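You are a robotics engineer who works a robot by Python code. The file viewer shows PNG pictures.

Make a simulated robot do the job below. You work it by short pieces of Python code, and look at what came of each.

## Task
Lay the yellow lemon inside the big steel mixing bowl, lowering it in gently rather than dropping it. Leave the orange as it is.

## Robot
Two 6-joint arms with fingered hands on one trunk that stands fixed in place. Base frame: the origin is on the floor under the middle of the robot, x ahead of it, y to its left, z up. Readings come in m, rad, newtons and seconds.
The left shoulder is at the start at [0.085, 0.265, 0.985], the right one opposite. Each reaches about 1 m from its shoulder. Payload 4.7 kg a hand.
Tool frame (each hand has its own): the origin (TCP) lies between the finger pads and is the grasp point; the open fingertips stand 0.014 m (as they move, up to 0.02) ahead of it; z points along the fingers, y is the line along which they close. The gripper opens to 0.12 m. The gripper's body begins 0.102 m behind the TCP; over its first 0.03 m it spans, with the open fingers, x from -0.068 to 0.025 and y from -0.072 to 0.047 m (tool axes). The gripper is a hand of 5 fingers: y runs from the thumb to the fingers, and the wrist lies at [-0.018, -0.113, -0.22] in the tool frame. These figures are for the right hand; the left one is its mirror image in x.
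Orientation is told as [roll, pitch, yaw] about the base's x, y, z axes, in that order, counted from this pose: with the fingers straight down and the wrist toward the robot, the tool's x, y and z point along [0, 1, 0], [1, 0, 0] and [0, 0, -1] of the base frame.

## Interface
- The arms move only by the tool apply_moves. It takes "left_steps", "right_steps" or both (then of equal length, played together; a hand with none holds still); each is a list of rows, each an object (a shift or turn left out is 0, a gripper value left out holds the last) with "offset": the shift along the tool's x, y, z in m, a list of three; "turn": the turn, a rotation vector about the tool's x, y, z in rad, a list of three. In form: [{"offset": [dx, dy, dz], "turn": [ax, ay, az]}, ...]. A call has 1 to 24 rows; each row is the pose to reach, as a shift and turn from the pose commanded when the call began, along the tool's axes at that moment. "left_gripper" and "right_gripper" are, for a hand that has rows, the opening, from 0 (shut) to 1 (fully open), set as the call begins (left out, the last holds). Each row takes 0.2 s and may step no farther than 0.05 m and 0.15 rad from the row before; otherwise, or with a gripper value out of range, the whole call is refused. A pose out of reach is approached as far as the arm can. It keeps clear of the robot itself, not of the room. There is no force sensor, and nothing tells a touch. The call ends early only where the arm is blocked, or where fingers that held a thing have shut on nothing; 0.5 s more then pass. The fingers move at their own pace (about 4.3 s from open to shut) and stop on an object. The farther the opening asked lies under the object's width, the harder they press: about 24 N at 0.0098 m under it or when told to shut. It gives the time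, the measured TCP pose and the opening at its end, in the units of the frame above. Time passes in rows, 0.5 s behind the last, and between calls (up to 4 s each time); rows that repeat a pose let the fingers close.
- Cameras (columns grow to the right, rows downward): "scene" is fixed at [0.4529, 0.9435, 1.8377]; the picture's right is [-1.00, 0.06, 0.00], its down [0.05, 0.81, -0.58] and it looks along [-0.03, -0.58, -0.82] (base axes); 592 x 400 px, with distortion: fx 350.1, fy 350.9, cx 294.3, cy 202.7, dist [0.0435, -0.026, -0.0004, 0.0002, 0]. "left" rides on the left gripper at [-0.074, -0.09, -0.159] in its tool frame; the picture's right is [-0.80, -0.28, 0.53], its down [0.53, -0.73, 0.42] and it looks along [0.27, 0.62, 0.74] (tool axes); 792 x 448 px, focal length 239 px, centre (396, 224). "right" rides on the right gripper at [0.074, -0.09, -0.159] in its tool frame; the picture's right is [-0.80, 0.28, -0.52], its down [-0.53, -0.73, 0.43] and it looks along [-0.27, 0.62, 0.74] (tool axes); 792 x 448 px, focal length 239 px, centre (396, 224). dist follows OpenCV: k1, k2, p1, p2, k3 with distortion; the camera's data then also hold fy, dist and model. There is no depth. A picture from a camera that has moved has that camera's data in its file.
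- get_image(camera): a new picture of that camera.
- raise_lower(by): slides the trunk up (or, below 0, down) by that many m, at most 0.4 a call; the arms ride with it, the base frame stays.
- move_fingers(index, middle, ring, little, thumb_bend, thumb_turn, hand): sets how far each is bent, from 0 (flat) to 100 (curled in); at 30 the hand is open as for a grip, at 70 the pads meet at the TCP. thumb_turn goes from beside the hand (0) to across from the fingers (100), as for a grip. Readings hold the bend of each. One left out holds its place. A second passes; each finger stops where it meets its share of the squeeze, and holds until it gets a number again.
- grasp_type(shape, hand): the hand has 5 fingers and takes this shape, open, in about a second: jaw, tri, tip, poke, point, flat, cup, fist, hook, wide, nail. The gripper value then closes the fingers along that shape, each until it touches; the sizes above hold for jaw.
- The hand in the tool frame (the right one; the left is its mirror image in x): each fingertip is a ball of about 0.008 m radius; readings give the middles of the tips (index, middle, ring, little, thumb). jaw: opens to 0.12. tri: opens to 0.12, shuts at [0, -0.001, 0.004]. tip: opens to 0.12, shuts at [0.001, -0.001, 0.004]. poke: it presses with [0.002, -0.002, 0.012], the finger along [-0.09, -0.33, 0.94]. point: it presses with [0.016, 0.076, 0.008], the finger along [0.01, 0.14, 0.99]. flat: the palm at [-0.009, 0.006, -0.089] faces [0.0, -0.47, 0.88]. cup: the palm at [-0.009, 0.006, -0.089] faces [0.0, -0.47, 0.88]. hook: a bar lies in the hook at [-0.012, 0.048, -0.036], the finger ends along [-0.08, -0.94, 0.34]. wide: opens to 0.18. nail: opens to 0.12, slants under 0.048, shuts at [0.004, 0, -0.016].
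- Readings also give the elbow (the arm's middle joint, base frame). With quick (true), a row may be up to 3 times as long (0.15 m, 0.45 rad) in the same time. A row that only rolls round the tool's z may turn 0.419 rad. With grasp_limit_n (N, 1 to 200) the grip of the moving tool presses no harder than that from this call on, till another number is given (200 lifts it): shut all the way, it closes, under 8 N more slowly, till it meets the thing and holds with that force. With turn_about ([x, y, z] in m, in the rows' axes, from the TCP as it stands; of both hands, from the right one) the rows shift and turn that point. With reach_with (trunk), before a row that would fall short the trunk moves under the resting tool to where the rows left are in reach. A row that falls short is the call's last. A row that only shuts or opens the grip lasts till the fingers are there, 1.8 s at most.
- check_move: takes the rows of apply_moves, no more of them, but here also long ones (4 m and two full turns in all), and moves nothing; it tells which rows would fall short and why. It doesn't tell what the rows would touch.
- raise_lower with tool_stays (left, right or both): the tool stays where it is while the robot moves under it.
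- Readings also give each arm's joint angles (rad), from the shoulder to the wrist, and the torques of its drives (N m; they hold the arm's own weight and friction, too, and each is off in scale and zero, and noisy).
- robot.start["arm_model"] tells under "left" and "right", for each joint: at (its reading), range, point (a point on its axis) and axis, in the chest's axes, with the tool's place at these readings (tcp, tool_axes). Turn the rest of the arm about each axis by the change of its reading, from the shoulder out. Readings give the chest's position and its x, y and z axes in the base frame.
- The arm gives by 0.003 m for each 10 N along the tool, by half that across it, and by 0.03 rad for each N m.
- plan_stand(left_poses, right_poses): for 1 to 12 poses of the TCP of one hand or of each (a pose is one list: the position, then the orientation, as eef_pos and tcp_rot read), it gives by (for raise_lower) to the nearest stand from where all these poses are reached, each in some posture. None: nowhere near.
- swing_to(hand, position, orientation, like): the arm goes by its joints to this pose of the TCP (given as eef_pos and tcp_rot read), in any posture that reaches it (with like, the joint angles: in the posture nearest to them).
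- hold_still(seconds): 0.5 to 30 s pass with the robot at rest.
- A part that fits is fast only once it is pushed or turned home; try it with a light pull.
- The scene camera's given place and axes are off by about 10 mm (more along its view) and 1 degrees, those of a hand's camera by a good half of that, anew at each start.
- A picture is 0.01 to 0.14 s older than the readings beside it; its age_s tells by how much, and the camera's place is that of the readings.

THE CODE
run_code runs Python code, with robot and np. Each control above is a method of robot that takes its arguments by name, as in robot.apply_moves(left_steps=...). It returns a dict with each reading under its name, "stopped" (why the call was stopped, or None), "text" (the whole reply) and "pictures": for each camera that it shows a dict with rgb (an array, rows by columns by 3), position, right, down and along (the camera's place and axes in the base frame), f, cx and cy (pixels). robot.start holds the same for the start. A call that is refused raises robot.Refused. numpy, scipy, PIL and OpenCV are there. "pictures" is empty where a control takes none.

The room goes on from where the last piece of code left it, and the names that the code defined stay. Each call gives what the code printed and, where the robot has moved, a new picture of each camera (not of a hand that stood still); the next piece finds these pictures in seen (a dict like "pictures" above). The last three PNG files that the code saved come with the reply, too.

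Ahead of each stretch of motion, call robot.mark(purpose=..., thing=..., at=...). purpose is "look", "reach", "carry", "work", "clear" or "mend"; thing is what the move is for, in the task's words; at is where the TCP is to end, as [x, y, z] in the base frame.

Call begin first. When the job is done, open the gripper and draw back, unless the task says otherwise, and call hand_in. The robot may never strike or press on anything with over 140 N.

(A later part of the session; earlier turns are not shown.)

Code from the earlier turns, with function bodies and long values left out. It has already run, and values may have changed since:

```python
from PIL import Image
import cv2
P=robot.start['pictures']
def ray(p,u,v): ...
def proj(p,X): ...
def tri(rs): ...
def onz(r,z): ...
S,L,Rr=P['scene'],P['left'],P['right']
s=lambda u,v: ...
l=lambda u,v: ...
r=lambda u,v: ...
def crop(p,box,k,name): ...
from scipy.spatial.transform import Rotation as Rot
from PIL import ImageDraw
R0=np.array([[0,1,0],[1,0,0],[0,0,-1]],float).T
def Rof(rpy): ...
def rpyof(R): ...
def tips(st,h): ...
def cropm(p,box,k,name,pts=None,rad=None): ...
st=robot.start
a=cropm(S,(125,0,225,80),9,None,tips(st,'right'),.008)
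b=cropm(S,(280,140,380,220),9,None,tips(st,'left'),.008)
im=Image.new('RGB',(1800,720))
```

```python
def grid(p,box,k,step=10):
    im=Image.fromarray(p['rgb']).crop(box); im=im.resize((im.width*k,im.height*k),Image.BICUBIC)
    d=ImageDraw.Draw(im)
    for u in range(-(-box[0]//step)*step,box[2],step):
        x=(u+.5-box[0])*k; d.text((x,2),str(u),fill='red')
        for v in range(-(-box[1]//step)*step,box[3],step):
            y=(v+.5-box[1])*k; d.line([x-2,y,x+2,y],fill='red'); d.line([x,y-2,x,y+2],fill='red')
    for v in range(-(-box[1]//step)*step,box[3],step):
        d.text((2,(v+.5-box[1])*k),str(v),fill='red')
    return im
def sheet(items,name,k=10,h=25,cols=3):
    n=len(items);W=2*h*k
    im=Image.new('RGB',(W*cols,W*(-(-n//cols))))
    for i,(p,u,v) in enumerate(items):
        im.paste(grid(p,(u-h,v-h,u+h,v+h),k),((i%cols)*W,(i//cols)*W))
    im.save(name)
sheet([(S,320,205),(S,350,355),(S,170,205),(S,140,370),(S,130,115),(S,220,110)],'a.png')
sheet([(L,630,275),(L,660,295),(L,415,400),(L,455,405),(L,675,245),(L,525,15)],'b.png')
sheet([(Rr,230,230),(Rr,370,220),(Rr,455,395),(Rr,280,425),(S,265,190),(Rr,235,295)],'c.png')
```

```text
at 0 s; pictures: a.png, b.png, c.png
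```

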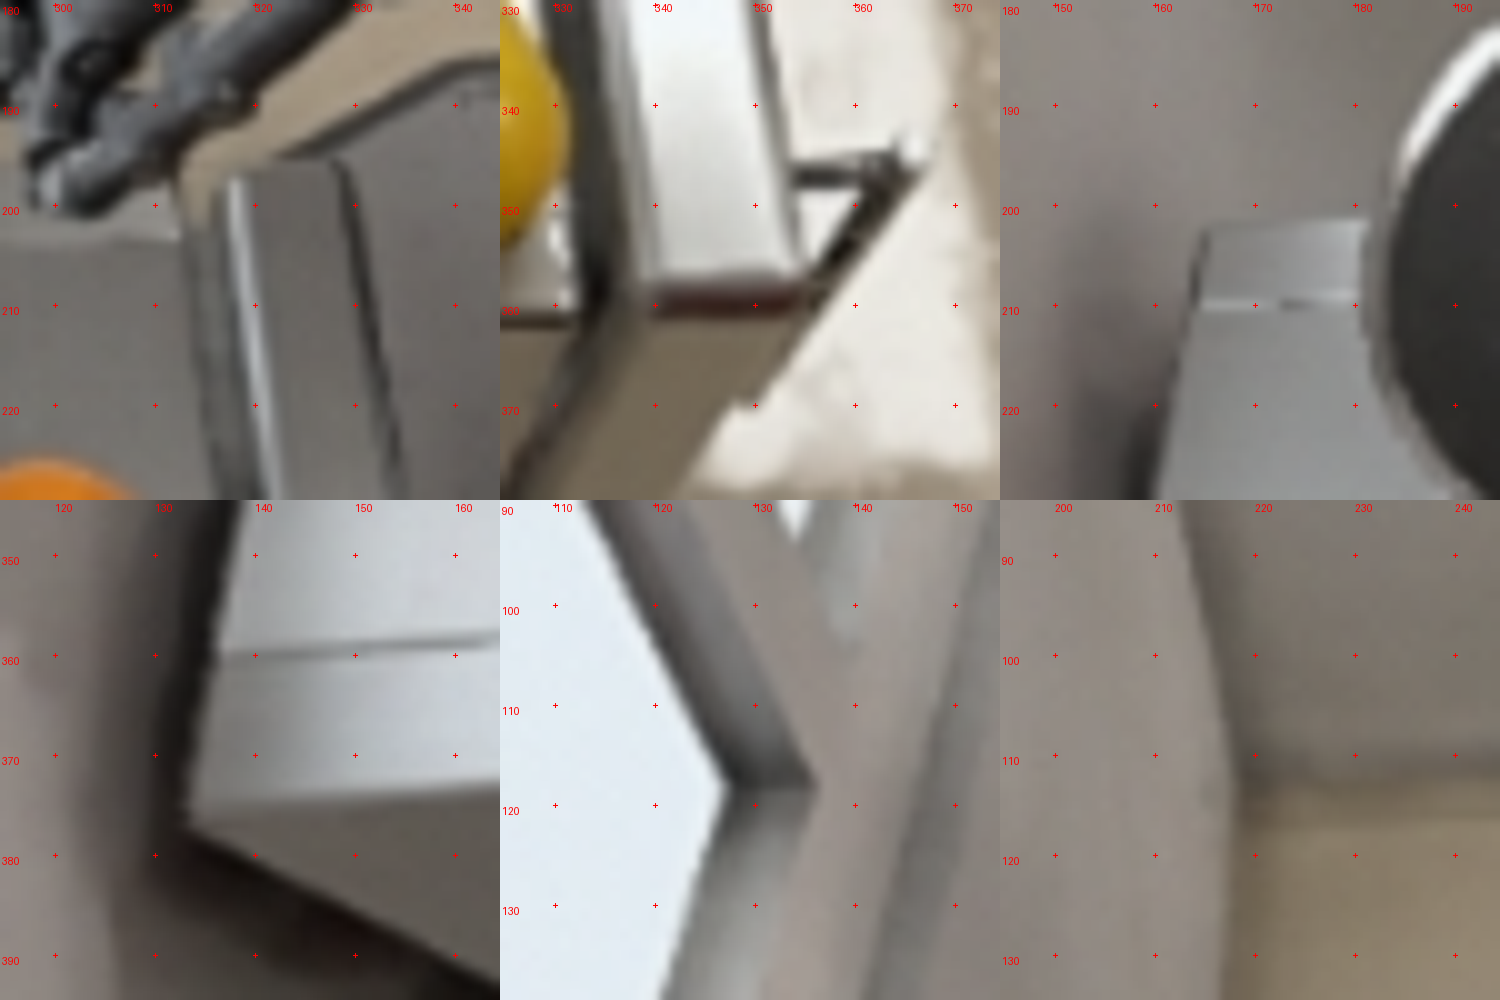

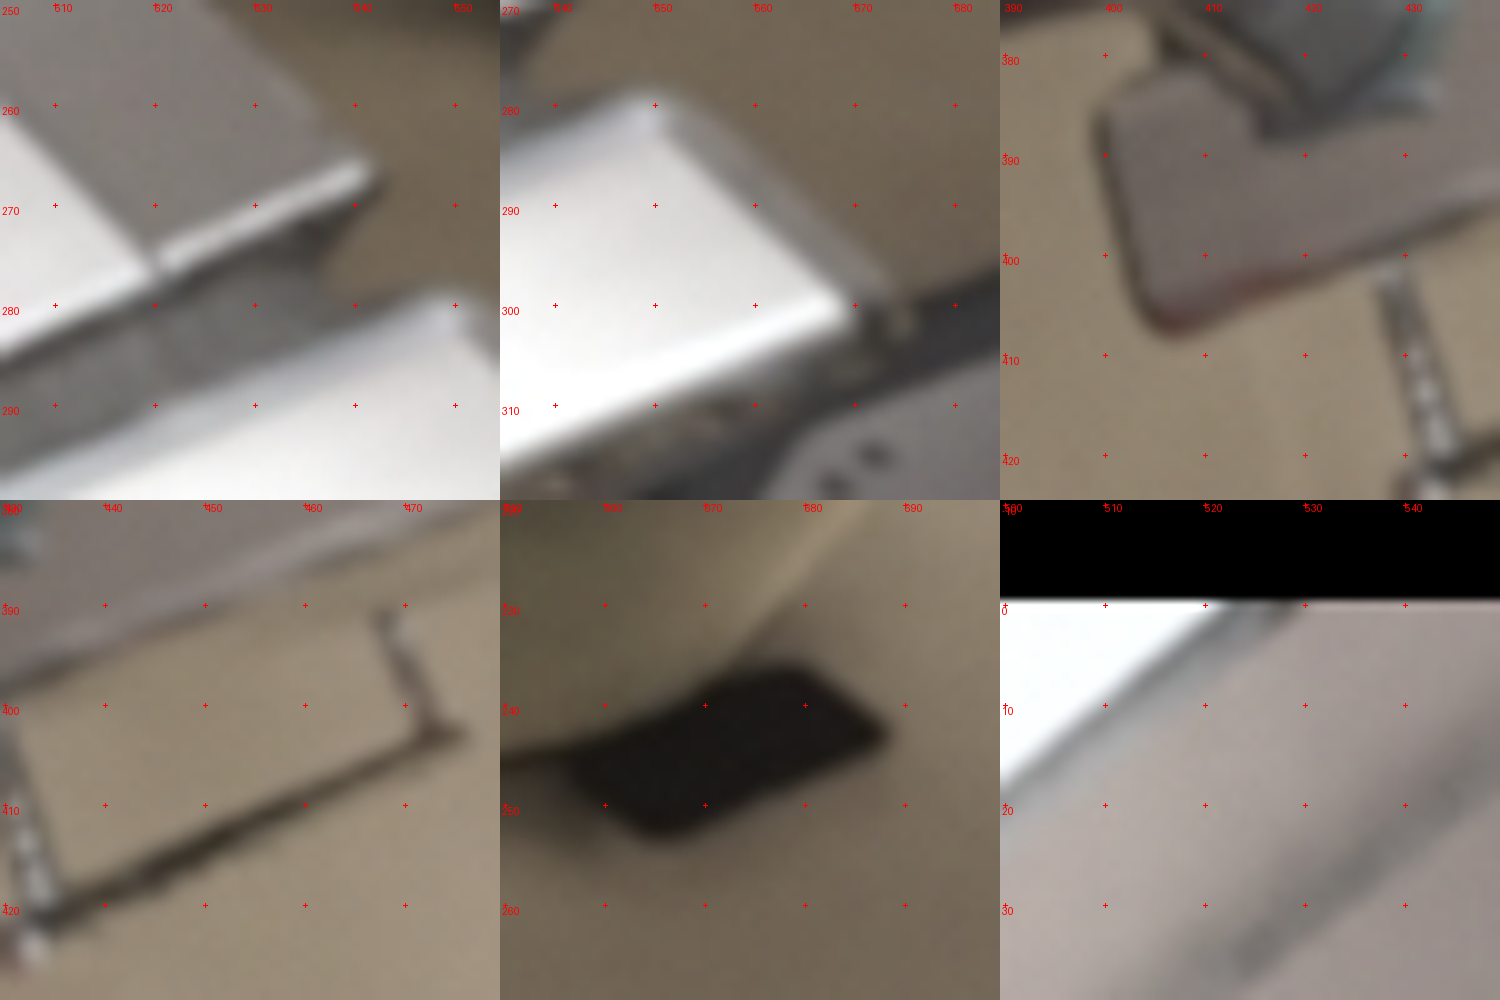

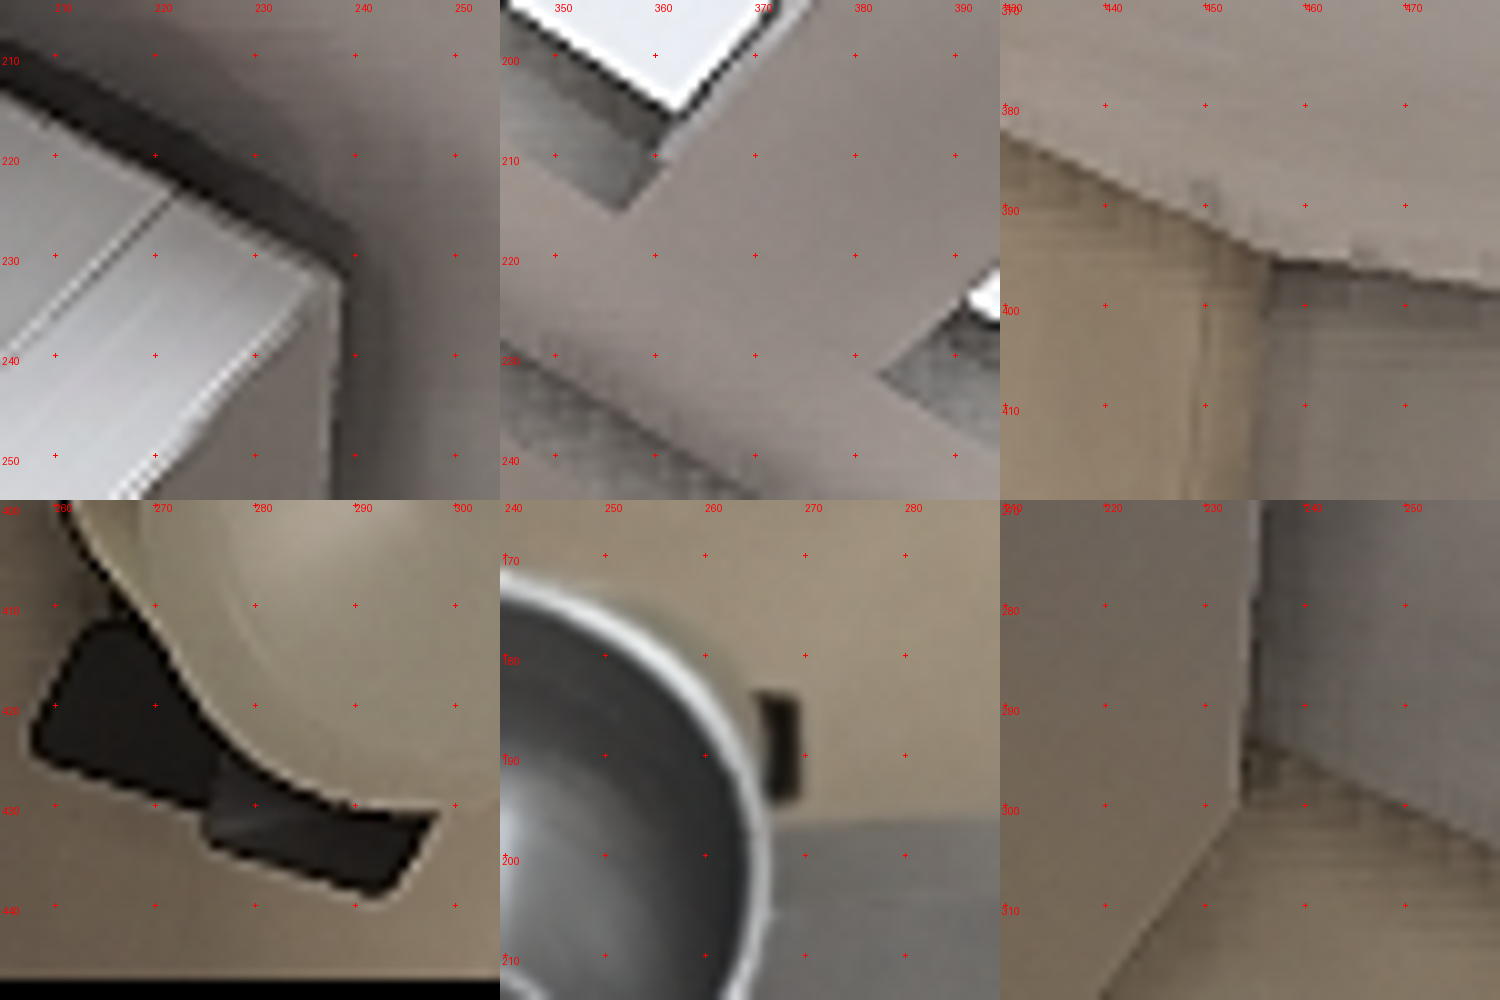

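```python
from scipy.optimize import least_squares
def corr(p,c):
    A=np.stack([p['right'],p['down'],p['along']],1)
    B=A@Rot.from_rotvec(c[3:]).as_matrix()
    q=dict(p);q['position']=np.array(p['position'])+A@c[:3];q['right'],q['down'],q['along']=B.T
    return q
views={'S':(S,0),'L':(L,1),'R':(Rr,2)}
tl,tr=tips(st,'left'),tips(st,'right')
f=lambda x,y,k,a,b:(x/k+a-.5,y/k+b-.5)
known=[('S',tr[0],f(240,508,9,125,0),1),('S',tr[4],f(690,484,9,125,0),1),('S',tl[3],f(203,523,9,280,140),1.5),('S',tl[4],f(745,390,9,280,140),1.5),
 ('L',tl[0],f(408,226,5,300,170),1),('L',tl[1],f(331,280,5,300,170),1),('L',tl[2],f(243,316,5,300,170),1),('L',tl[4],f(617,1018,5,300,170),2),
 ('R',tr[0],f(432,250,5,320,160),1),('R',tr[1],f(510,300,5,320,160),1),('R',tr[2],f(596,340,5,320,160),1),('R',tr[4],f(210,1008,5,320,160),2)]
feat={'orange':{'S':f(1113,667,8,160,155),'L':f(587,911,5,400,100)},
 'otop':{'S':f(1115,614,8,160,155),'L':f(577,884,5,400,100)},
 'bowl':{'S':f(562,561,8,160,155),'L':f(503,476,5,400,100),'R':(67.5,308.3)},
 'T_far':{'S':(165.3,202.3),'R':(238,231.5)},
 'T_seamfar':{'S':(164,210),'R':(222,223.3)},
 'T_seam':{'S':(312.6,203.3),'L':(620,277)},
 'T_c1':{'S':(312,196),'L':(642,267)},
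 'T_door1':{'S':(329,195.5),'L':(674,301.5)},
 'T_door1b':{'S':(316.5,196.7),'L':(650,278.5)},
 'T_door2':{'S':(355,359.5),'L':(405,408)},
 'T_door2b':{'S':(338.5,360.5),'L':(399,385.5)},
 'handle':{'S':(365.5,344.5),'L':(432.5,424.5)},
 'win':{'S':(136,118.3),'R':(356.7,215.7)},
 'F_corner':{'S':(218,113),'R':(456.3,395.3)},
 'pedal':{'L':(665.5,254),'R':(257,425)},
}
def BA():
    names=list(feat)
    X0=np.array([tri([ray(views[v][0],*uv) for v,uv in feat[n].items()])[0] for n in names])
    sig=np.array([[.01,.01,.015]+[.0175]*3,[.004,.004,.006]+[.01]*3,[.004,.004,.006]+[.01]*3])
    def res(x):
        C=x[:18].reshape(3,6);zt=x[18];X=x[19:].reshape(-1,3)
        V={k:corr(p,C[i]) for k,(p,i) in views.items()}
        out=[(C/sig).ravel()]
        for v,Xk,uv,sg in known: out.append((proj(V[v],Xk)[0]-uv)/sg)
        for n,Xn in zip(names,X):
            for v,uv in feat[n].items(): out.append((proj(V[v],Xn)[0]-uv)/.8)
            if n.startswith('T_'): out.append([(Xn[2]-zt)/.003])
            if n.startswith('F_'): out.append([Xn[2]/.01])
        return np.concatenate(out)
    o=least_squares(res,np.r_[np.zeros(18),.84,X0.ravel()],loss='soft_l1')
    cov=np.linalg.inv(o.jac.T@o.jac);sd=np.sqrt(np.diag(cov))
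    print('cost',o.cost,'max',abs(o.fun).max());print(o.x[:18].reshape(3,6).round(4));print('top',o.x[18],sd[18])
    for i,n in enumerate(names): print(n,o.x[19+3*i:22+3*i].round(4),sd[19+3*i:22+3*i].round(4))
    return o.x[:18].reshape(3,6),o.x[18],dict(zip(names,o.x[19:].reshape(-1,3)))
C,zt,XX=BA()
Sc,Lc,Rc=corr(S,C[0]),corr(L,C[1]),corr(Rr,C[2])
rimS=[f(x,y,8,160,155) for x,y in [(580,135),(750,190),(848,370),(780,555),(660,632),(480,682),(330,648),(215,550),(182,430),(255,255)]]
rimL=[f(x,y,5,400,100) for x,y in [(600,113),(730,165),(780,290),(700,455),(560,552),(390,586),(230,525),(182,410),(290,205)]]
rimR=[f(x,y,2,0,0) for x,y in [(70,392),(230,420),(333,540),(290,655),(100,790)]]
def rr(x):
    return [np.linalg.norm(onz(ray(p,*uv),x[2])[:2]-x[:2])-x[3] for p,l_ in((Sc,rimS),(Lc,rimL),(Rc,rimR)) for uv in l_]
o=least_squares(rr,[.61,.32,.95,.12]);print('rim',o.x,np.round(o.fun,3))
def lemon_mask(p):
    hsv=cv2.cvtColor(p['rgb'],cv2.COLOR_RGB2HSV)
    return ((hsv[...,0]>=18)&(hsv[...,0]<=35)&(hsv[...,1]>140)).astype(np.uint8)
m=lemon_mask(S);m[:300]=0
cn=max(cv2.findContours(m,cv2.RETR_EXTERNAL,cv2.CHAIN_APPROX_NONE)[0],key=len);e=cv2.fitEllipse(cn);print(e)
lc=onz(ray(Sc,*e[0]),zt+.028);print('lemon',lc,'dist',np.linalg.norm(lc-Sc['position']),(lc-Sc['position'])@Sc['along'])
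print('tip',onz(ray(Sc,*f(320,255,10,280,300)),zt+.028))
```

```text
cost 7.596770397142731 max 1.0577106170746475
[[ 0.0098  0.0055 -0.0125  0.0023  0.014   0.002 ]
 [ 0.003  -0.0035 -0.0002 -0.0012 -0.0011 -0.004 ]
 [ 0.0032  0.0018 -0.0015 -0.0001 -0.0032 -0.0013]]
top 0.841810773227646 0.004097321446947898
orange [0.3833 0.4093 0.8835] [0.0028 0.0028 0.0061]
otop [0.3834 0.4074 0.921 ] [0.0026 0.0026 0.0056]
bowl [0.6074 0.3212 0.8425] [0.0029 0.0031 0.0044]
T_far [0.8363 0.2154 0.8422] [0.0035 0.0032 0.0043]
T_seamfar [0.8351 0.2503 0.8434] [0.0035 0.0033 0.0045]
T_seam [0.3228 0.2538 0.8427] [0.0029 0.0036 0.005 ]
T_c1 [0.3228 0.2168 0.8419] [0.0029 0.0039 0.0049]
T_door1 [0.2601 0.2217 0.8423] [0.003  0.0039 0.005 ]
T_door1b [0.3027 0.221  0.8412] [0.003  0.0039 0.005 ]
T_door2 [0.2595 0.7604 0.8399] [0.0034 0.0044 0.0046]
T_door2b [0.3034 0.7607 0.8406] [0.0032 0.0043 0.0045]
handle [0.2166 0.7195 0.8113] [0.0035 0.0043 0.0056]
win [0.8933 0.0287 1.0579] [0.0037 0.0025 0.0046]
F_corner [ 8.7510e-01 -1.2557e+00 -1.0000e-03] [0.0103 0.0183 0.01  ]
pedal [ 0.4528 -0.1658  0.0234] [0.0071 0.0106 0.0269]
rim [0.60736628 0.32205307 0.96916621 0.12663699] [ 0.     0.001 -0.001  0.002 -0.002  0.001 -0.    -0.001 -0.002  0.
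 -0.002 -0.001 -0.002 -0.002 -0.     0.001  0.001  0.001  0.003 -0.002
 -0.001  0.001  0.004  0.001]
((319.23248291015625, 340.36370849609375), (21.1395206451416, 29.801902770996094), 156.67787170410156)
lemon [0.35122991 0.71501764 0.86981077] dist 1.0084244236005295 0.9374767565010509
tip [0.36795128 0.67407885 0.86981077]
at 0 s; pictures: none, as the robot has not moved
```

```python
print('black floor edge',onz(ray(Lc,347,357),0),onz(ray(Lc,357,446),0))
for z in (.75,.9): print('top edge',z,onz(ray(Lc,243,330),z),onz(ray(Lc,230,446),z))
# lemon ellipsoid fit from the scene
def contour(p,mask):
    cn=max(cv2.findContours(cv2.resize(mask*255,None,fx=4,fy=4,interpolation=cv2.INTER_LINEAR)//128,cv2.RETR_EXTERNAL,cv2.CHAIN_APPROX_NONE)[0],key=len)[:,0]
    return (cn+.5)/4-.5
cS=contour(S,m)[::4]
def ell_res(x,rays):
    c=x[:3];a,b,th=x[3:6]
    M=np.diag([1/b,1/a,1/b])@Rot.from_euler('z',-th).as_matrix()
    out=[]
    for o_,d in rays:
        oo=M@(o_-c);dd=M@d;dd/=np.linalg.norm(dd)
        out.append((np.linalg.norm(np.cross(oo,dd))-1)*b)
    return np.array(out)
raysS=[ray(Sc,*uv) for uv in cS]
o=least_squares(lambda x:np.r_[ell_res(x,raysS),10*(x[2]-zt-x[4])],[.351,.715,.87,.04,.028,.38]);print(o.x,np.degrees(o.x[5]))
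def rows_to(p0,Ra,poses):
    return [{'offset':(Ra.T@(np.array(p)-p0)).tolist(),'turn':Rot.from_matrix(Ra.T@R).as_rotvec().tolist()} for p,R in poses]
p0=np.array(st['left_eef_pos']);Ra=Rof(st['left_tcp_rot'])
yaw=o.x[5]
poses=[([.349,.71,1.0],[0,0,yaw]),([.349,.71,.868],[0,0,yaw]),([.349,.71,1.03],[0,0,yaw]),([.607,.315,1.05],[0,0,0]),([.607,.315,.872],[0,0,0])]
print(robot.plan_stand(left_poses=[list(a)+list(b) for a,b in poses])['text'])
print(robot.check_move(left_steps=rows_to(p0,Ra,[(a,Rof(b)) for a,b in poses]))['text'])
```

```text
black floor edge [0.67140554 1.60316522 0.        ] [0.2101735  1.62001719 0.        ]
top edge 0.75 [0.76753608 1.56495519 0.75      ] [0.34817144 1.56080957 0.75      ]
top edge 0.9 [0.64876227 1.30728311 0.9       ] [0.32345853 1.30406733 0.9       ]
[0.35157794 0.71440008 0.87032162 0.03771917 0.02850957 0.38731031] 22.191246195932838
by: None
left hand would fall short: row 1, 2, 3, 4, 5 (row 1: joint 5 at its end (1 is at the shoulder); short by 0.273 m and 0.314 rad; the last pose is in reach with the trunk moved by 0.15 m; with reach_with the robot looks for a place from which the rows are in reach)
left fingertips at the last pose, as now bent (base frame): [[0.674, 0.308, 0.869], [0.674, 0.328, 0.868], [0.675, 0.348, 0.873], [0.673, 0.366, 0.895], [0.537, 0.315, 0.87]]
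at 0 s; pictures: scene
```

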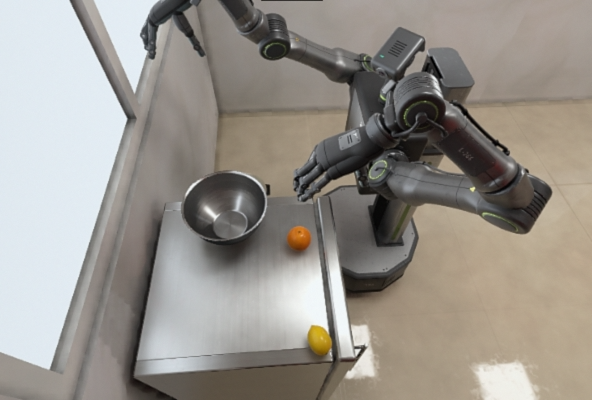

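```python
AM=robot.start['arm_model']['left']
at=np.array(AM['at']);rng=np.array(AM['range']);PT=np.array(AM['point']);AX=np.array(AM['axis'])
CH=np.array(st['chest position']);CA=np.array(st['chest axes']).T
TA=np.array(AM['tool_axes']).T
idx=[0,1,3,4,5,6]
def rod(a,t):
    a=a/np.linalg.norm(a);K=np.array([[0,-a[2],a[1]],[a[2],0,-a[0]],[-a[1],a[0],0]]);return np.eye(3)+np.sin(t)*K+(1-np.cos(t))*K@K
def fk(q6,dz=0,full=False):
    R=np.eye(3);t=np.zeros(3);pts=[]
    for k,i in enumerate(idx):
        pts.append(R@PT[i]+t)
        Ri=rod(AX[i],q6[k]-at[i]);t=t+R@(PT[i]-Ri@PT[i]);R=R@Ri
    c=CH+[0,0,dz]
    p=c+CA@(R@np.array(AM['tcp'])+t);Rt=CA@R@TA
    if full: return p,Rt,c+np.array(pts)@CA.T
    return p,Rt
q0=np.array(st['left_joint angles'])[idx]
print(fk(q0,0,True))
lo,hi=rng[idx].T
def ik(p,R,dz,qi):
    def r_(q):
        a,b=fk(q,dz);return np.r_[a-p,.3*Rot.from_matrix(b@R.T).as_rotvec()]
    o=least_squares(r_,np.clip(qi,lo+1e-4,hi-1e-4),bounds=(lo,hi),max_nfev=60)
    return o.x,np.linalg.norm(o.fun)
rs=np.random.RandomState(0)
def allik(p,R,dz,n=10):
    sol=[]
    for k in range(n):
        q,e=ik(np.array(p),R,dz,q0 if k==0 else rs.uniform(lo,hi))
        if e<1e-3 and not any(abs(q-s_).max()<.05 for s_ in sol): sol.append(q)
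    return sol
import time;t0=time.time()
for dz in (0,.15,.3,.45):
    for nm,p,y in (('lemon',[.351,.71,.868],.387),('bowl',[.607,.315,.872],0),('bowl',[.607,.315,.872],-.6)):
        print(dz,nm,y,[(q.round(2).tolist(),fk(q,dz,True)[2][2].round(2).tolist()) for q in allik(p,Rof([0,0,y]),dz)])
print(time.time()-t0)
```

```text
(array([0.32296088, 0.48966847, 1.2625688 ]), array([[ 5.77168524e-04,  1.00001522e+00,  1.80099520e-03],
       [ 1.00000820e+00, -5.54490832e-04,  1.23234598e-03],
       [ 1.23336495e-03,  1.80029757e-03, -1.00002374e+00]]), array([[ 0.070103  ,  0.1906023 ,  0.9806643 ],
       [ 0.08492017,  0.26451477,  0.9859505 ],
       [-0.032584  ,  0.56371313,  1.26885235],
       [ 0.03852428,  0.56115178,  1.35168255],
       [ 0.2091742 ,  0.50735313,  1.48269449],
       [ 0.24233406,  0.50733066,  1.43878777]]))
0 lemon 0.387 []
0 bowl 0 []
0 bowl -0.6 [([0.83, 0.81, 2.01, -1.93, 1.9, -2.94], [0.38, 0.53, 0.83]), ([0.83, 0.81, 2.01, 1.21, -1.9, 0.2], [0.38, 0.53, 0.83])]
0.15 lemon 0.387 []
0.15 bowl 0 [([0.55, 0.49, 2.17, 0.48, -1.99, 0.42], [0.33, 0.44, 0.83]), ([0.55, 0.49, 2.17, -2.67, 1.99, -2.72], [0.33, 0.44, 0.83])]
0.15 bowl -0.6 [([0.54, 0.66, 2.02, 0.98, -1.74, 0.0], [0.31, 0.51, 0.87])]
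0.3 lemon 0.387 [([-0.78, 1.61, 1.89, 0.52, -0.41, 1.3], [-0.0, 0.69, 1.31]), ([-0.78, 1.61, 1.89, -2.62, 0.41, -1.84], [-0.0, 0.69, 1.31])]
0.3 bowl 0 [([0.3, 0.33, 2.02, 0.26, -1.65, 0.21], [0.23, 0.39, 0.9])]
0.3 bowl -0.6 [([0.33, 0.49, 1.89, 0.77, -1.53, -0.27], [0.24, 0.46, 0.94])]
0.45 lemon 0.387 [([-0.45, 1.04, 1.62, 0.72, -0.56, 0.52], [-0.05, 0.63, 1.23]), ([-0.45, 1.04, 1.62, -2.42, 0.56, -2.62], [-0.05, 0.63, 1.23])]
0.45 bowl 0 [([0.16, 0.21, 1.73, 0.17, -1.24, 0.08], [0.17, 0.35, 1.02])]
0.45 bowl -0.6 [([0.22, 0.35, 1.6, 0.68, -1.24, -0.54], [0.2, 0.41, 1.05]), ([0.22, 0.35, 1.6, -2.46, 1.24, 2.6], [0.2, 0.41, 1.05])]
2.93052077293396
at 0 s; pictures: none, as the robot has not moved
```

```python
np.set_printoptions(suppress=True,precision=3,linewidth=170)
Rg=Rof([0,0,.387])
for dz in (.35,.4):
  for z in (1.05,1.0,.95,.868):
    print(dz,z,[(q.round(2).tolist()) for q in allik([.351,.71,z],Rg,dz,14) if q[4]<0])
qg,e=ik(np.array([.351,.71,.97]),Rg,.4,np.array([-.78,1.61,1.89,.52,-.41,1.3]));print(qg,e)
for t in np.linspace(0,1,11):
    p,R,J=fk(q0+(qg-q0)*t,.4,True);print(round(t,1),p,rpyof(R),J[2])
def follow(poses,q,show=1):
    for k,(p,R,dz) in enumerate(poses):
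        q,e=ik(np.array(p),R,dz,q)
        if show and k%show==0: print(np.array(p),round(dz,2),q,round(e,4),fk(q,dz,True)[2][2])
    return q
print('stay');follow([(p0,Ra,d) for d in np.arange(0,.41,.05)],q0)
print('out then stay');follow([(p0+(np.array([.351,.71,1.26])-p0)*t,Rof([0,0,.387*t]),0) for t in (.33,.66,1)]+[([.351,.71,1.26],Rg,d) for d in np.arange(0,.41,.05)]+[([.351,.71,z],Rg,.4) for z in np.arange(1.21,.85,-.05)],q0);
```

```text
0.35 1.05 []
0.35 1.0 []
0.35 0.95 []
0.35 0.868 [[-0.62, 1.35, 1.82, 0.69, -0.52, 0.9]]
0.4 1.05 []
0.4 1.0 []
0.4 0.95 [[-0.71, 1.5, 1.87, 0.62, -0.46, 1.1]]
0.4 0.868 [[-0.53, 1.18, 1.73, 0.71, -0.57, 0.69]]
[-0.79   1.62   1.895  0.503 -0.398  1.334] 2.3440487611471633e-09
0.0 [0.323 0.49  1.663] [ 0.001 -0.002 -0.001] [-0.033  0.564  1.669]
0.1 [0.396 0.534 1.612] [0.019 0.009 0.148] [0.009 0.582 1.663]
0.2 [0.456 0.579 1.55 ] [0.048 0.005 0.268] [0.046 0.6   1.647]
0.3 [0.5   0.621 1.479] [ 0.08  -0.012  0.358] [0.075 0.619 1.624]
0.4 [0.527 0.66  1.402] [ 0.106 -0.034  0.419] [0.094 0.637 1.594]
0.5 [0.538 0.691 1.322] [ 0.124 -0.055  0.452] [0.104 0.653 1.56 ]
0.6 [0.532 0.715 1.242] [ 0.128 -0.071  0.463] [0.103 0.668 1.525]
0.7 [0.51  0.729 1.163] [ 0.119 -0.075  0.457] [0.091 0.679 1.491]
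0.8 [0.471 0.733 1.09 ] [ 0.095 -0.065  0.439] [0.069 0.687 1.46 ]
0.9 [0.418 0.727 1.025] [ 0.055 -0.041  0.414] [0.039 0.69  1.434]
1.0 [0.351 0.71  0.97 ] [-0.     0.     0.387] [0.002 0.688 1.416]
stay
[0.327 0.493 1.26 ] 0.0 [ 0.719  2.384  1.635  2.326 -1.577  0.243] 0.0 [-0.029  0.567  1.267]
[0.327 0.493 1.26 ] 0.05 [ 0.964  2.124  1.816  2.124 -1.734  0.474] 0.0 [0.019 0.632 1.246]
[0.327 0.493 1.26 ] 0.1 [ 1.105  1.922  1.93   2.015 -1.908  0.645] 0.0242 [0.085 0.658 1.255]
[0.327 0.493 1.26 ] 0.15 [ 1.019  1.922  2.033  1.999 -1.848  0.702] 0.0522 [0.088 0.659 1.304]
[0.327 0.493 1.26 ] 0.2 [ 0.918  1.921  2.153  1.961 -1.768  0.775] 0.0754 [0.09  0.659 1.352]
[0.327 0.493 1.26 ] 0.25 [ 0.797  1.921  2.287  1.892 -1.669  0.865] 0.0928 [0.094 0.66  1.399]
[0.327 0.493 1.26 ] 0.3 [ 0.648  1.92   2.426  1.775 -1.556  0.975] 0.1037 [0.097 0.662 1.446]
[0.327 0.493 1.26 ] 0.35 [ 0.445  1.923  2.513  1.614 -1.425  1.054] 0.1078 [0.099 0.663 1.491]
[0.327 0.493 1.26 ] 0.4 [ 0.187  1.931  2.513  1.439 -1.254  1.067] 0.1076 [0.101 0.664 1.537]
out then stay
[0.335 0.565 1.26 ] 0 [ 0.734  2.288  1.517  2.148 -1.683  0.251] 0.0 [-0.007  0.593  1.245]
[0.343 0.636 1.26 ] 0 [ 0.693  2.239  1.364  2.009 -1.729  0.2  ] 0.0 [0.011 0.604 1.236]
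[0.351 0.71  1.26 ] 0 [ 0.552  2.247  1.157  1.951 -1.69   0.101] 0.0 [0.027 0.6   1.245]
[0.351 0.71  1.26 ] 0.0 [ 0.552  2.247  1.157  1.951 -1.69   0.101] 0.0 [0.027 0.6   1.245]
[0.351 0.71  1.26 ] 0.05 [ 1.004  1.926  1.329  1.541 -2.007  0.227] 0.0095 [0.086 0.659 1.205]
[0.351 0.71  1.26 ] 0.1 [ 0.895  1.925  1.332  1.574 -1.967  0.233] 0.0441 [0.09  0.659 1.253]
[0.351 0.71  1.26 ] 0.15 [ 0.762  1.925  1.341  1.614 -1.901  0.243] 0.0755 [0.093 0.66  1.3  ]
[0.351 0.71  1.26 ] 0.2 [ 0.608  1.925  1.362  1.656 -1.808  0.258] 0.1027 [0.096 0.661 1.346]
[0.351 0.71  1.26 ] 0.25 [ 0.437  1.924  1.397  1.695 -1.687  0.28 ] 0.1246 [0.099 0.663 1.392]
[0.351 0.71  1.26 ] 0.3 [ 0.255  1.924  1.45   1.721 -1.538  0.313] 0.1401 [0.101 0.664 1.436]
[0.351 0.71  1.26 ] 0.35 [ 0.067  1.924  1.52   1.724 -1.361  0.363] 0.1483 [0.102 0.666 1.48 ]
[0.351 0.71  1.26 ] 0.4 [-0.123  1.924  1.605  1.689 -1.157  0.439] 0.1487 [0.102 0.668 1.524]
[0.351 0.71  1.21 ] 0.4 [-0.318  1.923  1.699  1.591 -0.925  0.562] 0.1407 [0.101 0.67  1.518]
[0.351 0.71  1.16 ] 0.4 [-0.527  1.923  1.793  1.376 -0.667  0.783] 0.1233 [0.098 0.672 1.512]
[0.351 0.71  1.11 ] 0.4 [-0.748  1.923  1.865  0.919 -0.426  1.222] 0.0955 [0.094 0.673 1.507]
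[0.351 0.71  1.06 ] 0.4 [-0.923  1.923  1.895  0.271 -0.324  1.845] 0.0584 [0.089 0.675 1.503]
[0.351 0.71  1.01 ] 0.4 [-1.028  1.922  1.906 -0.145 -0.326  2.243] 0.0164 [0.087 0.675 1.501]
[0.351 0.71  0.96 ] 0.4 [-0.743  1.554  1.883  0.577 -0.433  1.2  ] 0.0 [-0.011  0.687  1.392]
[0.351 0.71  0.91 ] 0.4 [-0.6    1.32   1.809  0.693 -0.535  0.856] 0.0 [-0.042  0.672  1.298]
[0.351 0.71  0.86 ] 0.4 [-0.513  1.152  1.715  0.711 -0.568  0.657] 0.0 [-0.051  0.649  1.229]
at 0 s; pictures: none, as the robot has not moved
```

```python
G=np.array([.352,.71,.95]);best=[]
for x in (.48,.51,.54,.57):
  for y in (.55,.6,.65,.7):
    for z in (1.02,1.06,1.1,1.14):
        W=np.array([x,y,z]);q=np.array([.5,1.5,1.7,1.3,-1.6,.5]);Q=[];ok=True
        for d in np.arange(0,.41,.05):
            q,e=ik(W,Rg,d,q);Q.append(q)
            if e>1e-3: ok=False;break
        if ok:
            Q=np.array(Q);best.append((round(np.linalg.norm(W-p0)+np.linalg.norm(W-G),3),x,y,z,Q[:,1].max().round(2),Q[:,4].min().round(2),Q[0].round(2).tolist(),Q[-1].round(2).tolist()))
for b in sorted(best)[:30]: print(*b)
```

```text
0.527 0.51 0.55 1.06 1.86 -1.96 [0.89, 1.54, 1.89, 1.37, -1.96, 0.82] [0.02, 1.19, 2.14, 0.74, -1.39, 0.92]
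0.542 0.51 0.55 1.02 1.86 -1.77 [0.71, 1.63, 1.96, 1.41, -1.77, 0.88] [-0.01, 1.08, 2.1, 0.65, -1.37, 0.85]
0.555 0.54 0.6 1.06 1.69 -1.92 [0.89, 1.5, 1.72, 1.27, -1.92, 0.64] [0.05, 1.21, 1.96, 0.8, -1.28, 0.79]
0.557 0.54 0.65 1.06 1.86 -1.81 [0.83, 1.57, 1.6, 1.3, -1.81, 0.52] [0.01, 1.29, 1.83, 0.89, -1.14, 0.72]
0.557 0.54 0.65 1.1 1.86 -1.97 [1.01, 1.49, 1.52, 1.19, -1.97, 0.44] [0.02, 1.39, 1.86, 0.97, -1.15, 0.75]
0.566 0.54 0.65 1.02 1.85 -1.63 [0.63, 1.65, 1.67, 1.38, -1.63, 0.58] [0.0, 1.19, 1.8, 0.82, -1.13, 0.67]
0.567 0.54 0.6 1.02 1.69 -1.76 [0.72, 1.57, 1.79, 1.33, -1.76, 0.7] [0.03, 1.12, 1.92, 0.72, -1.26, 0.74]
0.582 0.54 0.55 1.02 1.53 -1.93 [0.83, 1.46, 1.9, 1.27, -1.93, 0.81] [0.08, 1.01, 2.03, 0.63, -1.41, 0.78]
0.6 0.57 0.6 1.06 1.48 -1.99 [0.98, 1.38, 1.65, 1.13, -1.99, 0.57] [0.15, 1.13, 1.88, 0.77, -1.34, 0.71]
0.603 0.57 0.65 1.06 1.56 -1.9 [0.94, 1.44, 1.53, 1.15, -1.9, 0.45] [0.12, 1.2, 1.76, 0.86, -1.22, 0.64]
0.611 0.57 0.6 1.02 1.48 -1.88 [0.84, 1.43, 1.72, 1.19, -1.88, 0.63] [0.12, 1.05, 1.84, 0.7, -1.31, 0.67]
0.612 0.57 0.65 1.02 1.56 -1.78 [0.79, 1.49, 1.6, 1.21, -1.78, 0.51] [0.1, 1.12, 1.73, 0.79, -1.19, 0.6]
0.621 0.57 0.7 1.06 1.59 -1.84 [0.93, 1.47, 1.38, 1.13, -1.84, 0.31] [0.11, 1.25, 1.62, 0.95, -1.12, 0.52]
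0.621 0.57 0.7 1.1 1.59 -1.95 [1.1, 1.41, 1.3, 1.02, -1.95, 0.23] [0.13, 1.33, 1.65, 1.02, -1.14, 0.55]
0.625 0.57 0.55 1.02 1.37 -2.01 [0.91, 1.33, 1.83, 1.14, -2.01, 0.74] [0.16, 0.95, 1.95, 0.61, -1.44, 0.71]
0.628 0.57 0.7 1.02 1.59 -1.71 [0.77, 1.52, 1.46, 1.22, -1.71, 0.38] [0.1, 1.17, 1.59, 0.89, -1.09, 0.49]
at 0 s; pictures: none, as the robot has not moved
```

```python
W=np.array([.57,.66,1.04])
qW,e=ik(W,Rg,0,np.array([.8,1.5,1.6,1.2,-1.8,.5]));print(qW,e)
for t in np.linspace(0,1,6):
    p,R,J=fk(q0+(qW-q0)*t,0,True);print(round(t,1),p,rpyof(R),'elbow',J[2],'wrist',J[4])
q=follow([(W,Rg,d) for d in np.arange(0,.41,.05)],qW)
G=np.array([.355,.71,.94])
q=follow([(W+(G-W)*t,Rg,.4) for t in np.linspace(0,1,7)]+[([.352,.71,z],Rg,.4) for z in (.9,.868,.92)],q)
A=np.array([.37,.70,.96]);B=np.array([.607,.315,1.04])
q=follow([(A+(B-A)*t,Rof([0,0,.387*(1-t)]),.4) for t in np.linspace(0,1,7)]+[([.607,.315,z],Rof([0,0,0]),.4) for z in (.95,.87)],q)
```

```text
[ 0.856  1.474  1.537  1.186 -1.824  0.458] 5.615980601388048e-15
0.0 [0.323 0.49  1.263] [ 0.001 -0.002 -0.001] elbow [-0.033  0.564  1.269] wrist [0.209 0.507 1.483]
0.2 [0.364 0.552 1.229] [ 0.009 -0.012  0.066] elbow [0.012 0.611 1.226] wrist [0.247 0.56  1.448]
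0.4 [0.411 0.601 1.188] [ 0.01  -0.018  0.139] elbow [0.062 0.646 1.178] wrist [0.293 0.6   1.407]
0.6 [0.462 0.637 1.142] [ 0.007 -0.018  0.218] elbow [0.117 0.667 1.128] wrist [0.344 0.627 1.36 ]
0.8 [0.516 0.657 1.092] [ 0.003 -0.012  0.301] elbow [0.175 0.674 1.076] wrist [0.4   0.639 1.311]
1.0 [0.57 0.66 1.04] [-0.     0.     0.387] elbow [0.233 0.665 1.025] wrist [0.458 0.634 1.26 ]
[0.57 0.66 1.04] 0.0 [ 0.856  1.474  1.537  1.186 -1.824  0.458] 0.0 [0.233 0.665 1.025]
[0.57 0.66 1.04] 0.05 [ 0.667  1.53   1.616  1.253 -1.661  0.529] 0.0 [0.198 0.676 1.066]
[0.57 0.66 1.04] 0.1 [ 0.501  1.564  1.679  1.275 -1.511  0.587] 0.0 [0.171 0.683 1.11 ]
[0.57 0.66 1.04] 0.15 [ 0.368  1.563  1.726  1.252 -1.394  0.631] 0.0 [0.155 0.687 1.148]
[0.57 0.66 1.04] 0.2 [ 0.274  1.524  1.757  1.193 -1.318  0.661] 0.0 [0.147 0.688 1.175]
[0.57 0.66 1.04] 0.25 [ 0.209  1.456  1.773  1.111 -1.273  0.672] 0.0 [0.142 0.687 1.192]
[0.57 0.66 1.04] 0.3 [ 0.164  1.369  1.772  1.02  -1.243  0.664] 0.0 [0.139 0.682 1.203]
[0.57 0.66 1.04] 0.35 [ 0.131  1.273  1.754  0.93  -1.216  0.639] 0.0 [0.137 0.672 1.212]
[0.57 0.66 1.04] 0.4 [ 0.107  1.175  1.718  0.844 -1.182  0.599] 0.0 [0.134 0.659 1.221]
[0.57 0.66 1.04] 0.4 [ 0.107  1.175  1.718  0.844 -1.182  0.599] 0.0 [0.134 0.659 1.221]
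[0.534 0.668 1.023] 0.4 [-0.024  1.239  1.768  0.865 -1.077  0.654] 0.0 [0.096 0.67  1.241]
[0.498 0.677 1.007] 0.4 [-0.158  1.299  1.806  0.87  -0.96   0.713] 0.0 [0.062 0.678 1.264]
[0.462 0.685 0.99 ] 0.4 [-0.293  1.354  1.834  0.855 -0.837  0.776] 0.0 [0.034 0.683 1.289]
[0.427 0.693 0.973] 0.4 [-0.425  1.398  1.85   0.816 -0.715  0.845] 0.0 [0.01  0.685 1.313]
[0.391 0.702 0.957] 0.4 [-0.548  1.427  1.856  0.753 -0.6    0.922] 0.0 [-0.009  0.685  1.332]
[0.355 0.71  0.94 ] 0.4 [-0.657  1.439  1.852  0.669 -0.497  1.001] 0.0 [-0.027  0.683  1.345]
[0.352 0.71  0.9  ] 0.4 [-0.577  1.281  1.791  0.702 -0.548  0.807] 0.0 [-0.044  0.668  1.282]
[0.352 0.71  0.868] 0.4 [-0.522  1.175  1.73   0.711 -0.568  0.683] 0.0 [-0.05   0.653  1.238]
[0.352 0.71  0.92 ] 0.4 [-0.618  1.357  1.825  0.687 -0.524  0.901] 0.0 [-0.038  0.676  1.313]
[0.37 0.7  0.96] 0.4 [-0.65   1.496  1.892  0.663 -0.524  1.072] 0.0 [-0.012  0.687  1.365]
[0.409 0.636 0.973] 0.4 [-0.475  1.392  2.018  0.69  -0.763  0.957] 0.0 [-0.001  0.684  1.314]
[0.449 0.572 0.987] 0.4 [-0.27   1.227  2.112  0.697 -1.036  0.826] 0.0 [0.027 0.668 1.238]
[0.488 0.507 1.   ] 0.4 [-0.069  1.026  2.17   0.664 -1.308  0.699] 0.0 [0.079 0.632 1.158]
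[0.528 0.443 1.013] 0.4 [ 0.112  0.809  2.19   0.588 -1.543  0.57 ] 0.0 [0.147 0.573 1.092]
[0.568 0.379 1.027] 0.4 [ 0.267  0.595  2.168  0.476 -1.717  0.433] 0.0 [0.215 0.498 1.05 ]
[0.607 0.315 1.04 ] 0.4 [ 0.399  0.398  2.107  0.343 -1.816  0.298] 0.0 [0.274 0.418 1.033]
[0.607 0.315 0.95 ] 0.4 [ 0.269  0.305  1.988  0.243 -1.588  0.19 ] 0.0 [0.221 0.387 0.997]
[0.607 0.315 0.87 ] 0.4 [ 0.19   0.241  1.838  0.189 -1.37   0.118] 0.0 [0.187 0.364 0.98 ]
at 0 s; pictures: none, as the robot has not moved
```

```python
robot.mark(purpose='reach',thing='yellow lemon',at=W.tolist())
like=np.insert(qW,2,0).tolist()
r1=robot.swing_to(hand='left',position=W.tolist(),orientation=[0,0,.387],like=like);print(r1['text'])
if r1['stopped'] is None and abs(np.array(r1['left_joint angles'])-like).max()<.2:
    r1=robot.raise_lower(by=.4,tool_stays='left');print(r1['text'])
```

```text
t: 4.4
left_eef_pos: [0.571, 0.6611, 1.0402]
left_tcp_rot: [-0.003, 0.0, 0.389]
left_grip_width: 0.1194
left_shape: jaw
left_bend: [30.0, 30.0, 30.0, 30.0, 30.0, 97.0]
left_fingertips: [[-0.0066, 0.0679, 0.0039], [0.013, 0.0682, 0.0044], [0.0329, 0.069, 0.0], [0.0507, 0.0671, -0.0217], [-0.0007, -0.069, 0.0035]]
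left_joint angles: [0.859, 1.485, 0.0, 1.553, 1.196, -1.829, 0.473]
left_joint torques: [16.81, 20.82, 1.11, 1.39, -0.6, 0.95, 0.12]
left_elbow: [0.2306, 0.6673, 1.0254]
right_eef_pos: [0.7102, 0.0113, 1.2728]
right_tcp_rot: [-0.001, 0.001, 0.0]
right_grip_width: 0.12
right_shape: jaw
right_bend: [30.0, 30.0, 30.0, 30.0, 30.0, 97.0]
right_fingertips: [[0.0072, 0.0684, 0.0039], [-0.0129, 0.0681, 0.0048], [-0.0324, 0.0686, 0.0001], [-0.051, 0.0669, -0.0222], [0.0004, -0.0687, 0.0031]]
right_joint angles: [2.126, 0.169, 0.0, 0.602, 0.246, -2.016, 0.426]
right_joint torques: [25.73, 10.86, 0.53, 6.85, -0.55, 1.48, -0.32]
right_elbow: [0.4322, -0.1312, 1.2362]
trunk travel left (down, up): [-0.457, 0.483]
chest position: [0.0058, 0.0027, 0.9795]
chest axes: [[1.0, 0.0, -0.0042], [0.0, 1.0, -0.0028], [0.0042, 0.0028, 1.0]]
t: 11.0
left_eef_pos: [0.5697, 0.659, 1.0392]
left_tcp_rot: [-0.003, 0.0, 0.389]
left_grip_width: 0.1194
left_shape: jaw
left_bend: [30.0, 30.0, 30.0, 30.0, 30.0, 97.0]
left_fingertips: [[-0.0066, 0.0679, 0.0039], [0.013, 0.0682, 0.0044], [0.0329, 0.069, 0.0], [0.0507, 0.0671, -0.0217], [-0.0007, -0.069, 0.0035]]
left_joint angles: [0.094, 1.187, 0.0, 1.745, 0.843, -1.183, 0.625]
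left_joint torques: [12.73, 25.48, 0.92, 4.05, -0.76, 0.94, 0.15]
left_elbow: [0.1284, 0.6614, 1.2267]
right_eef_pos: [0.7093, 0.0118, 1.6728]
right_tcp_rot: [-0.001, 0.001, 0.0]
right_grip_width: 0.12
right_shape: jaw
right_bend: [30.0, 30.0, 30.0, 30.0, 30.0, 97.0]
right_fingertips: [[0.0072, 0.0684, 0.0039], [-0.0129, 0.0681, 0.0048], [-0.0324, 0.0686, 0.0001], [-0.051, 0.0669, -0.0222], [0.0004, -0.0687, 0.0031]]
right_joint angles: [2.121, 0.169, 0.0, 0.613, 0.246, -2.021, 0.426]
right_joint torques: [26.19, 10.72, 0.49, 7.17, -0.72, 1.36, -0.45]
right_elbow: [0.4327, -0.1309, 1.6338]
trunk travel left (down, up): [-0.857, 0.083]
chest position: [0.006, 0.0039, 1.3797]
chest axes: [[1.0, 0.0, -0.0039], [0.0, 1.0, -0.0029], [0.0039, 0.0029, 1.0]]
at 11 s; pictures: scene, right, left
```

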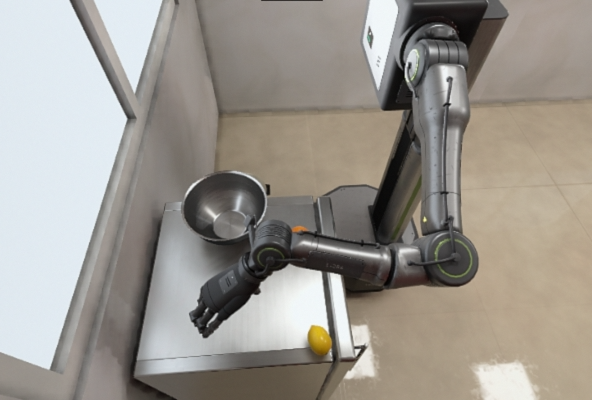

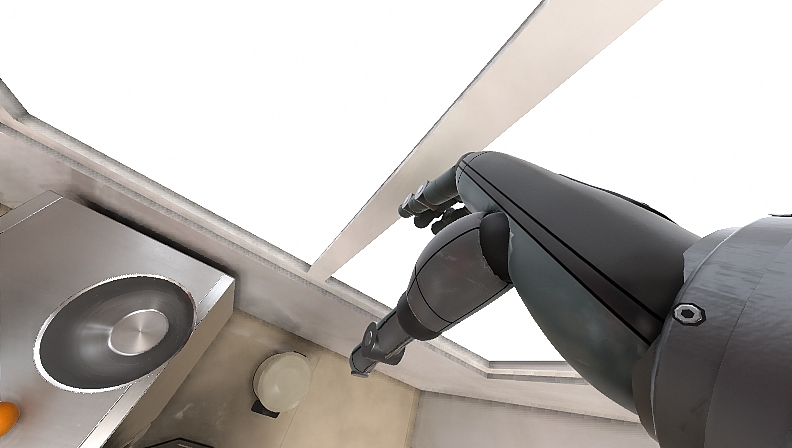

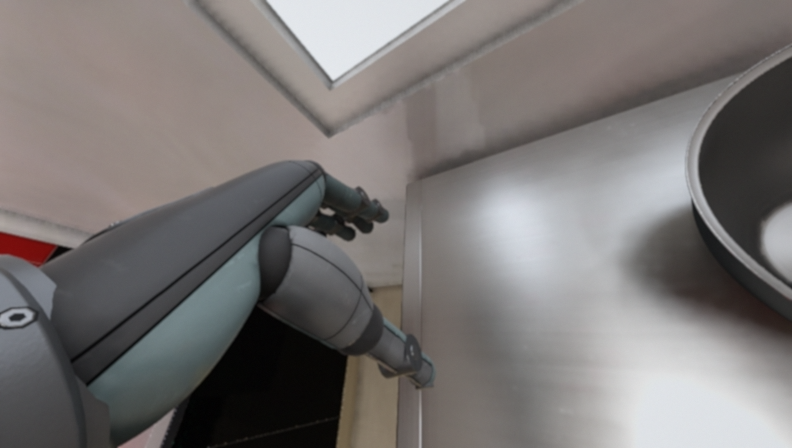

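```python
P1=dict(seen);st1=r1
cmd=[W.copy(),Rg.copy()]
def go(poses,**kw):
    r=robot.apply_moves(left_steps=rows_to(cmd[0],cmd[1],poses),**kw)
    cmd[0],cmd[1]=np.array(poses[-1][0],float),poses[-1][1]
    print('stopped',r['stopped']);print('\n'.join(x for x in r['text'].split('\n') if not x.startswith('right')))
    return r
ease=lambda n:[(1-np.cos(np.pi*(k+1)/n))/2*.6+.4*(k+1)/n for k in range(n)]
G=np.array([.353,.711,.94])
poses=[(W+(G-W)*t,Rg) for t in ease(8)]
ck=robot.check_move(left_steps=rows_to(*cmd,poses))['text'];print(ck)
if 'fall short' not in ck:
    robot.mark(purpose='reach',thing='yellow lemon',at=G.tolist())
    r2=go(poses,left_gripper=.8)
```

```text
every row is in reach
left fingertips at the last pose, as now bent (base frame): [[0.419, 0.73, 0.936], [0.411, 0.749, 0.935], [0.404, 0.768, 0.94], [0.396, 0.784, 0.962], [0.289, 0.685, 0.937]]
stopped None
t: 13.9
left_eef_pos: [0.3539, 0.7123, 0.9404]
left_tcp_rot: [-0.003, 0.0, 0.389]
left_grip_width: 0.0925
left_shape: jaw
left_bend: [38.0, 38.0, 38.0, 38.0, 40.0, 98.0]
left_fingertips: [[-0.0068, 0.0551, 0.0039], [0.0132, 0.0564, 0.0046], [0.0333, 0.0578, 0.0003], [0.051, 0.059, -0.0176], [0.0005, -0.0571, 0.0034]]
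left_joint angles: [-0.684, 1.464, 0.0, 1.864, 0.63, -0.478, 1.063]
left_joint torques: [1.83, 20.47, 1.23, 1.23, -0.68, 0.61, 0.12]
left_elbow: [-0.0266, 0.6867, 1.3527]
left joints allow a turn about the tool's z of: [0.175, -1.745]
trunk travel left (down, up): [-0.857, 0.083]
chest position: [0.0054, 0.0046, 1.3809]
chest axes: [[1.0, 0.0, -0.003], [-0.0001, 1.0, -0.003], [0.003, 0.003, 1.0]]
at 14 s; pictures: scene, left
```

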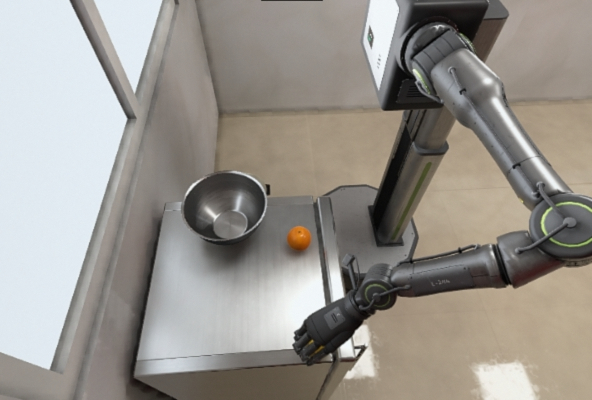

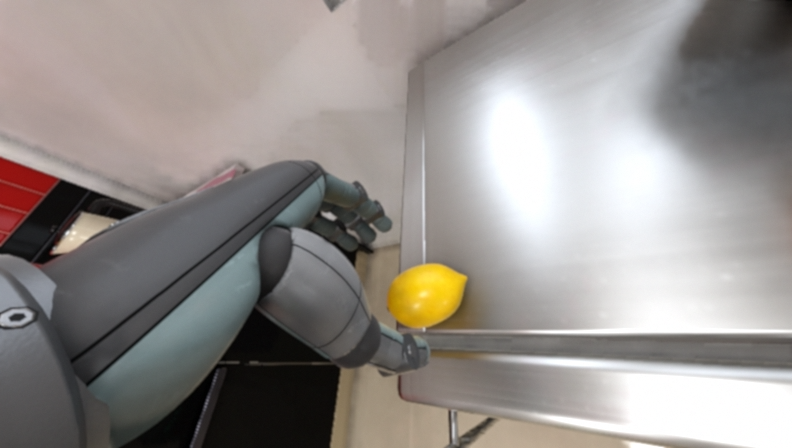

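```python
P2=dict(seen)
L1,L2=P1['left'],P2['left']
L1c,L2c=corr(L1,C[1]),corr(L2,C[1])
m2=lemon_mask(L2);m2[:250]=0;m2[:,:370]=0
hsv=cv2.cvtColor(L2['rgb'],cv2.COLOR_RGB2HSV);m2&=(hsv[...,2]>130).astype(np.uint8)
cL=contour(L2,m2)[::10]
raysL=[ray(L2c,*uv) for uv in cL]
o=least_squares(lambda x:ell_res(x,raysS+raysL),[.351,.715,.87,.04,.028,.38],loss='soft_l1',f_scale=.001);print('both',o.x.round(4).tolist(),np.degrees(o.x[5]),o.fun.std())
o2=least_squares(lambda x:np.r_[ell_res(x,raysL),10*(x[2]-zt-x[4])],[.351,.715,.87,.04,.028,.38],loss='soft_l1',f_scale=.001);print('hand',o2.x.round(4).tolist(),np.degrees(o2.x[5]))
print('tip',tri([ray(Sc,*f(320,255,10,280,300)),ray(L2c,467,277.5)]))
print('corner',tri([ray(Sc,133.3,376.5),ray(L2c,409,71),ray(L1c,407,184)]))
print('door',tri([ray(Sc,355,359.5),ray(L2c,399,398)]))
cropm(L2c,(330,170,530,420),5,'a.png',np.array([o.x[:3],XX['T_door2'],XX['T_door2b'],*tips(r2,'left')]));
cropm(corr(P2['scene'],C[0]),(270,280,390,390),8,'b.png',tips(r2,'left'),.008);
```

```text
both [0.3523, 0.7153, 0.8785, 0.0395, 0.0285, 0.2839] 16.267450138833617 0.0014299560768061663
hand [0.3542, 0.7185, 0.8713, 0.0424, 0.0295, 0.2492] 14.277717640869707
tip (array([0.368, 0.673, 0.868]), [0.0003, 0.0003])
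corner (array([0.834, 0.763, 0.846]), [0.0016, 0.0006, 0.0017])
door (array([0.259, 0.762, 0.84 ]), [0.0003, 0.0003])
at 14 s; pictures: a.png, b.png
```

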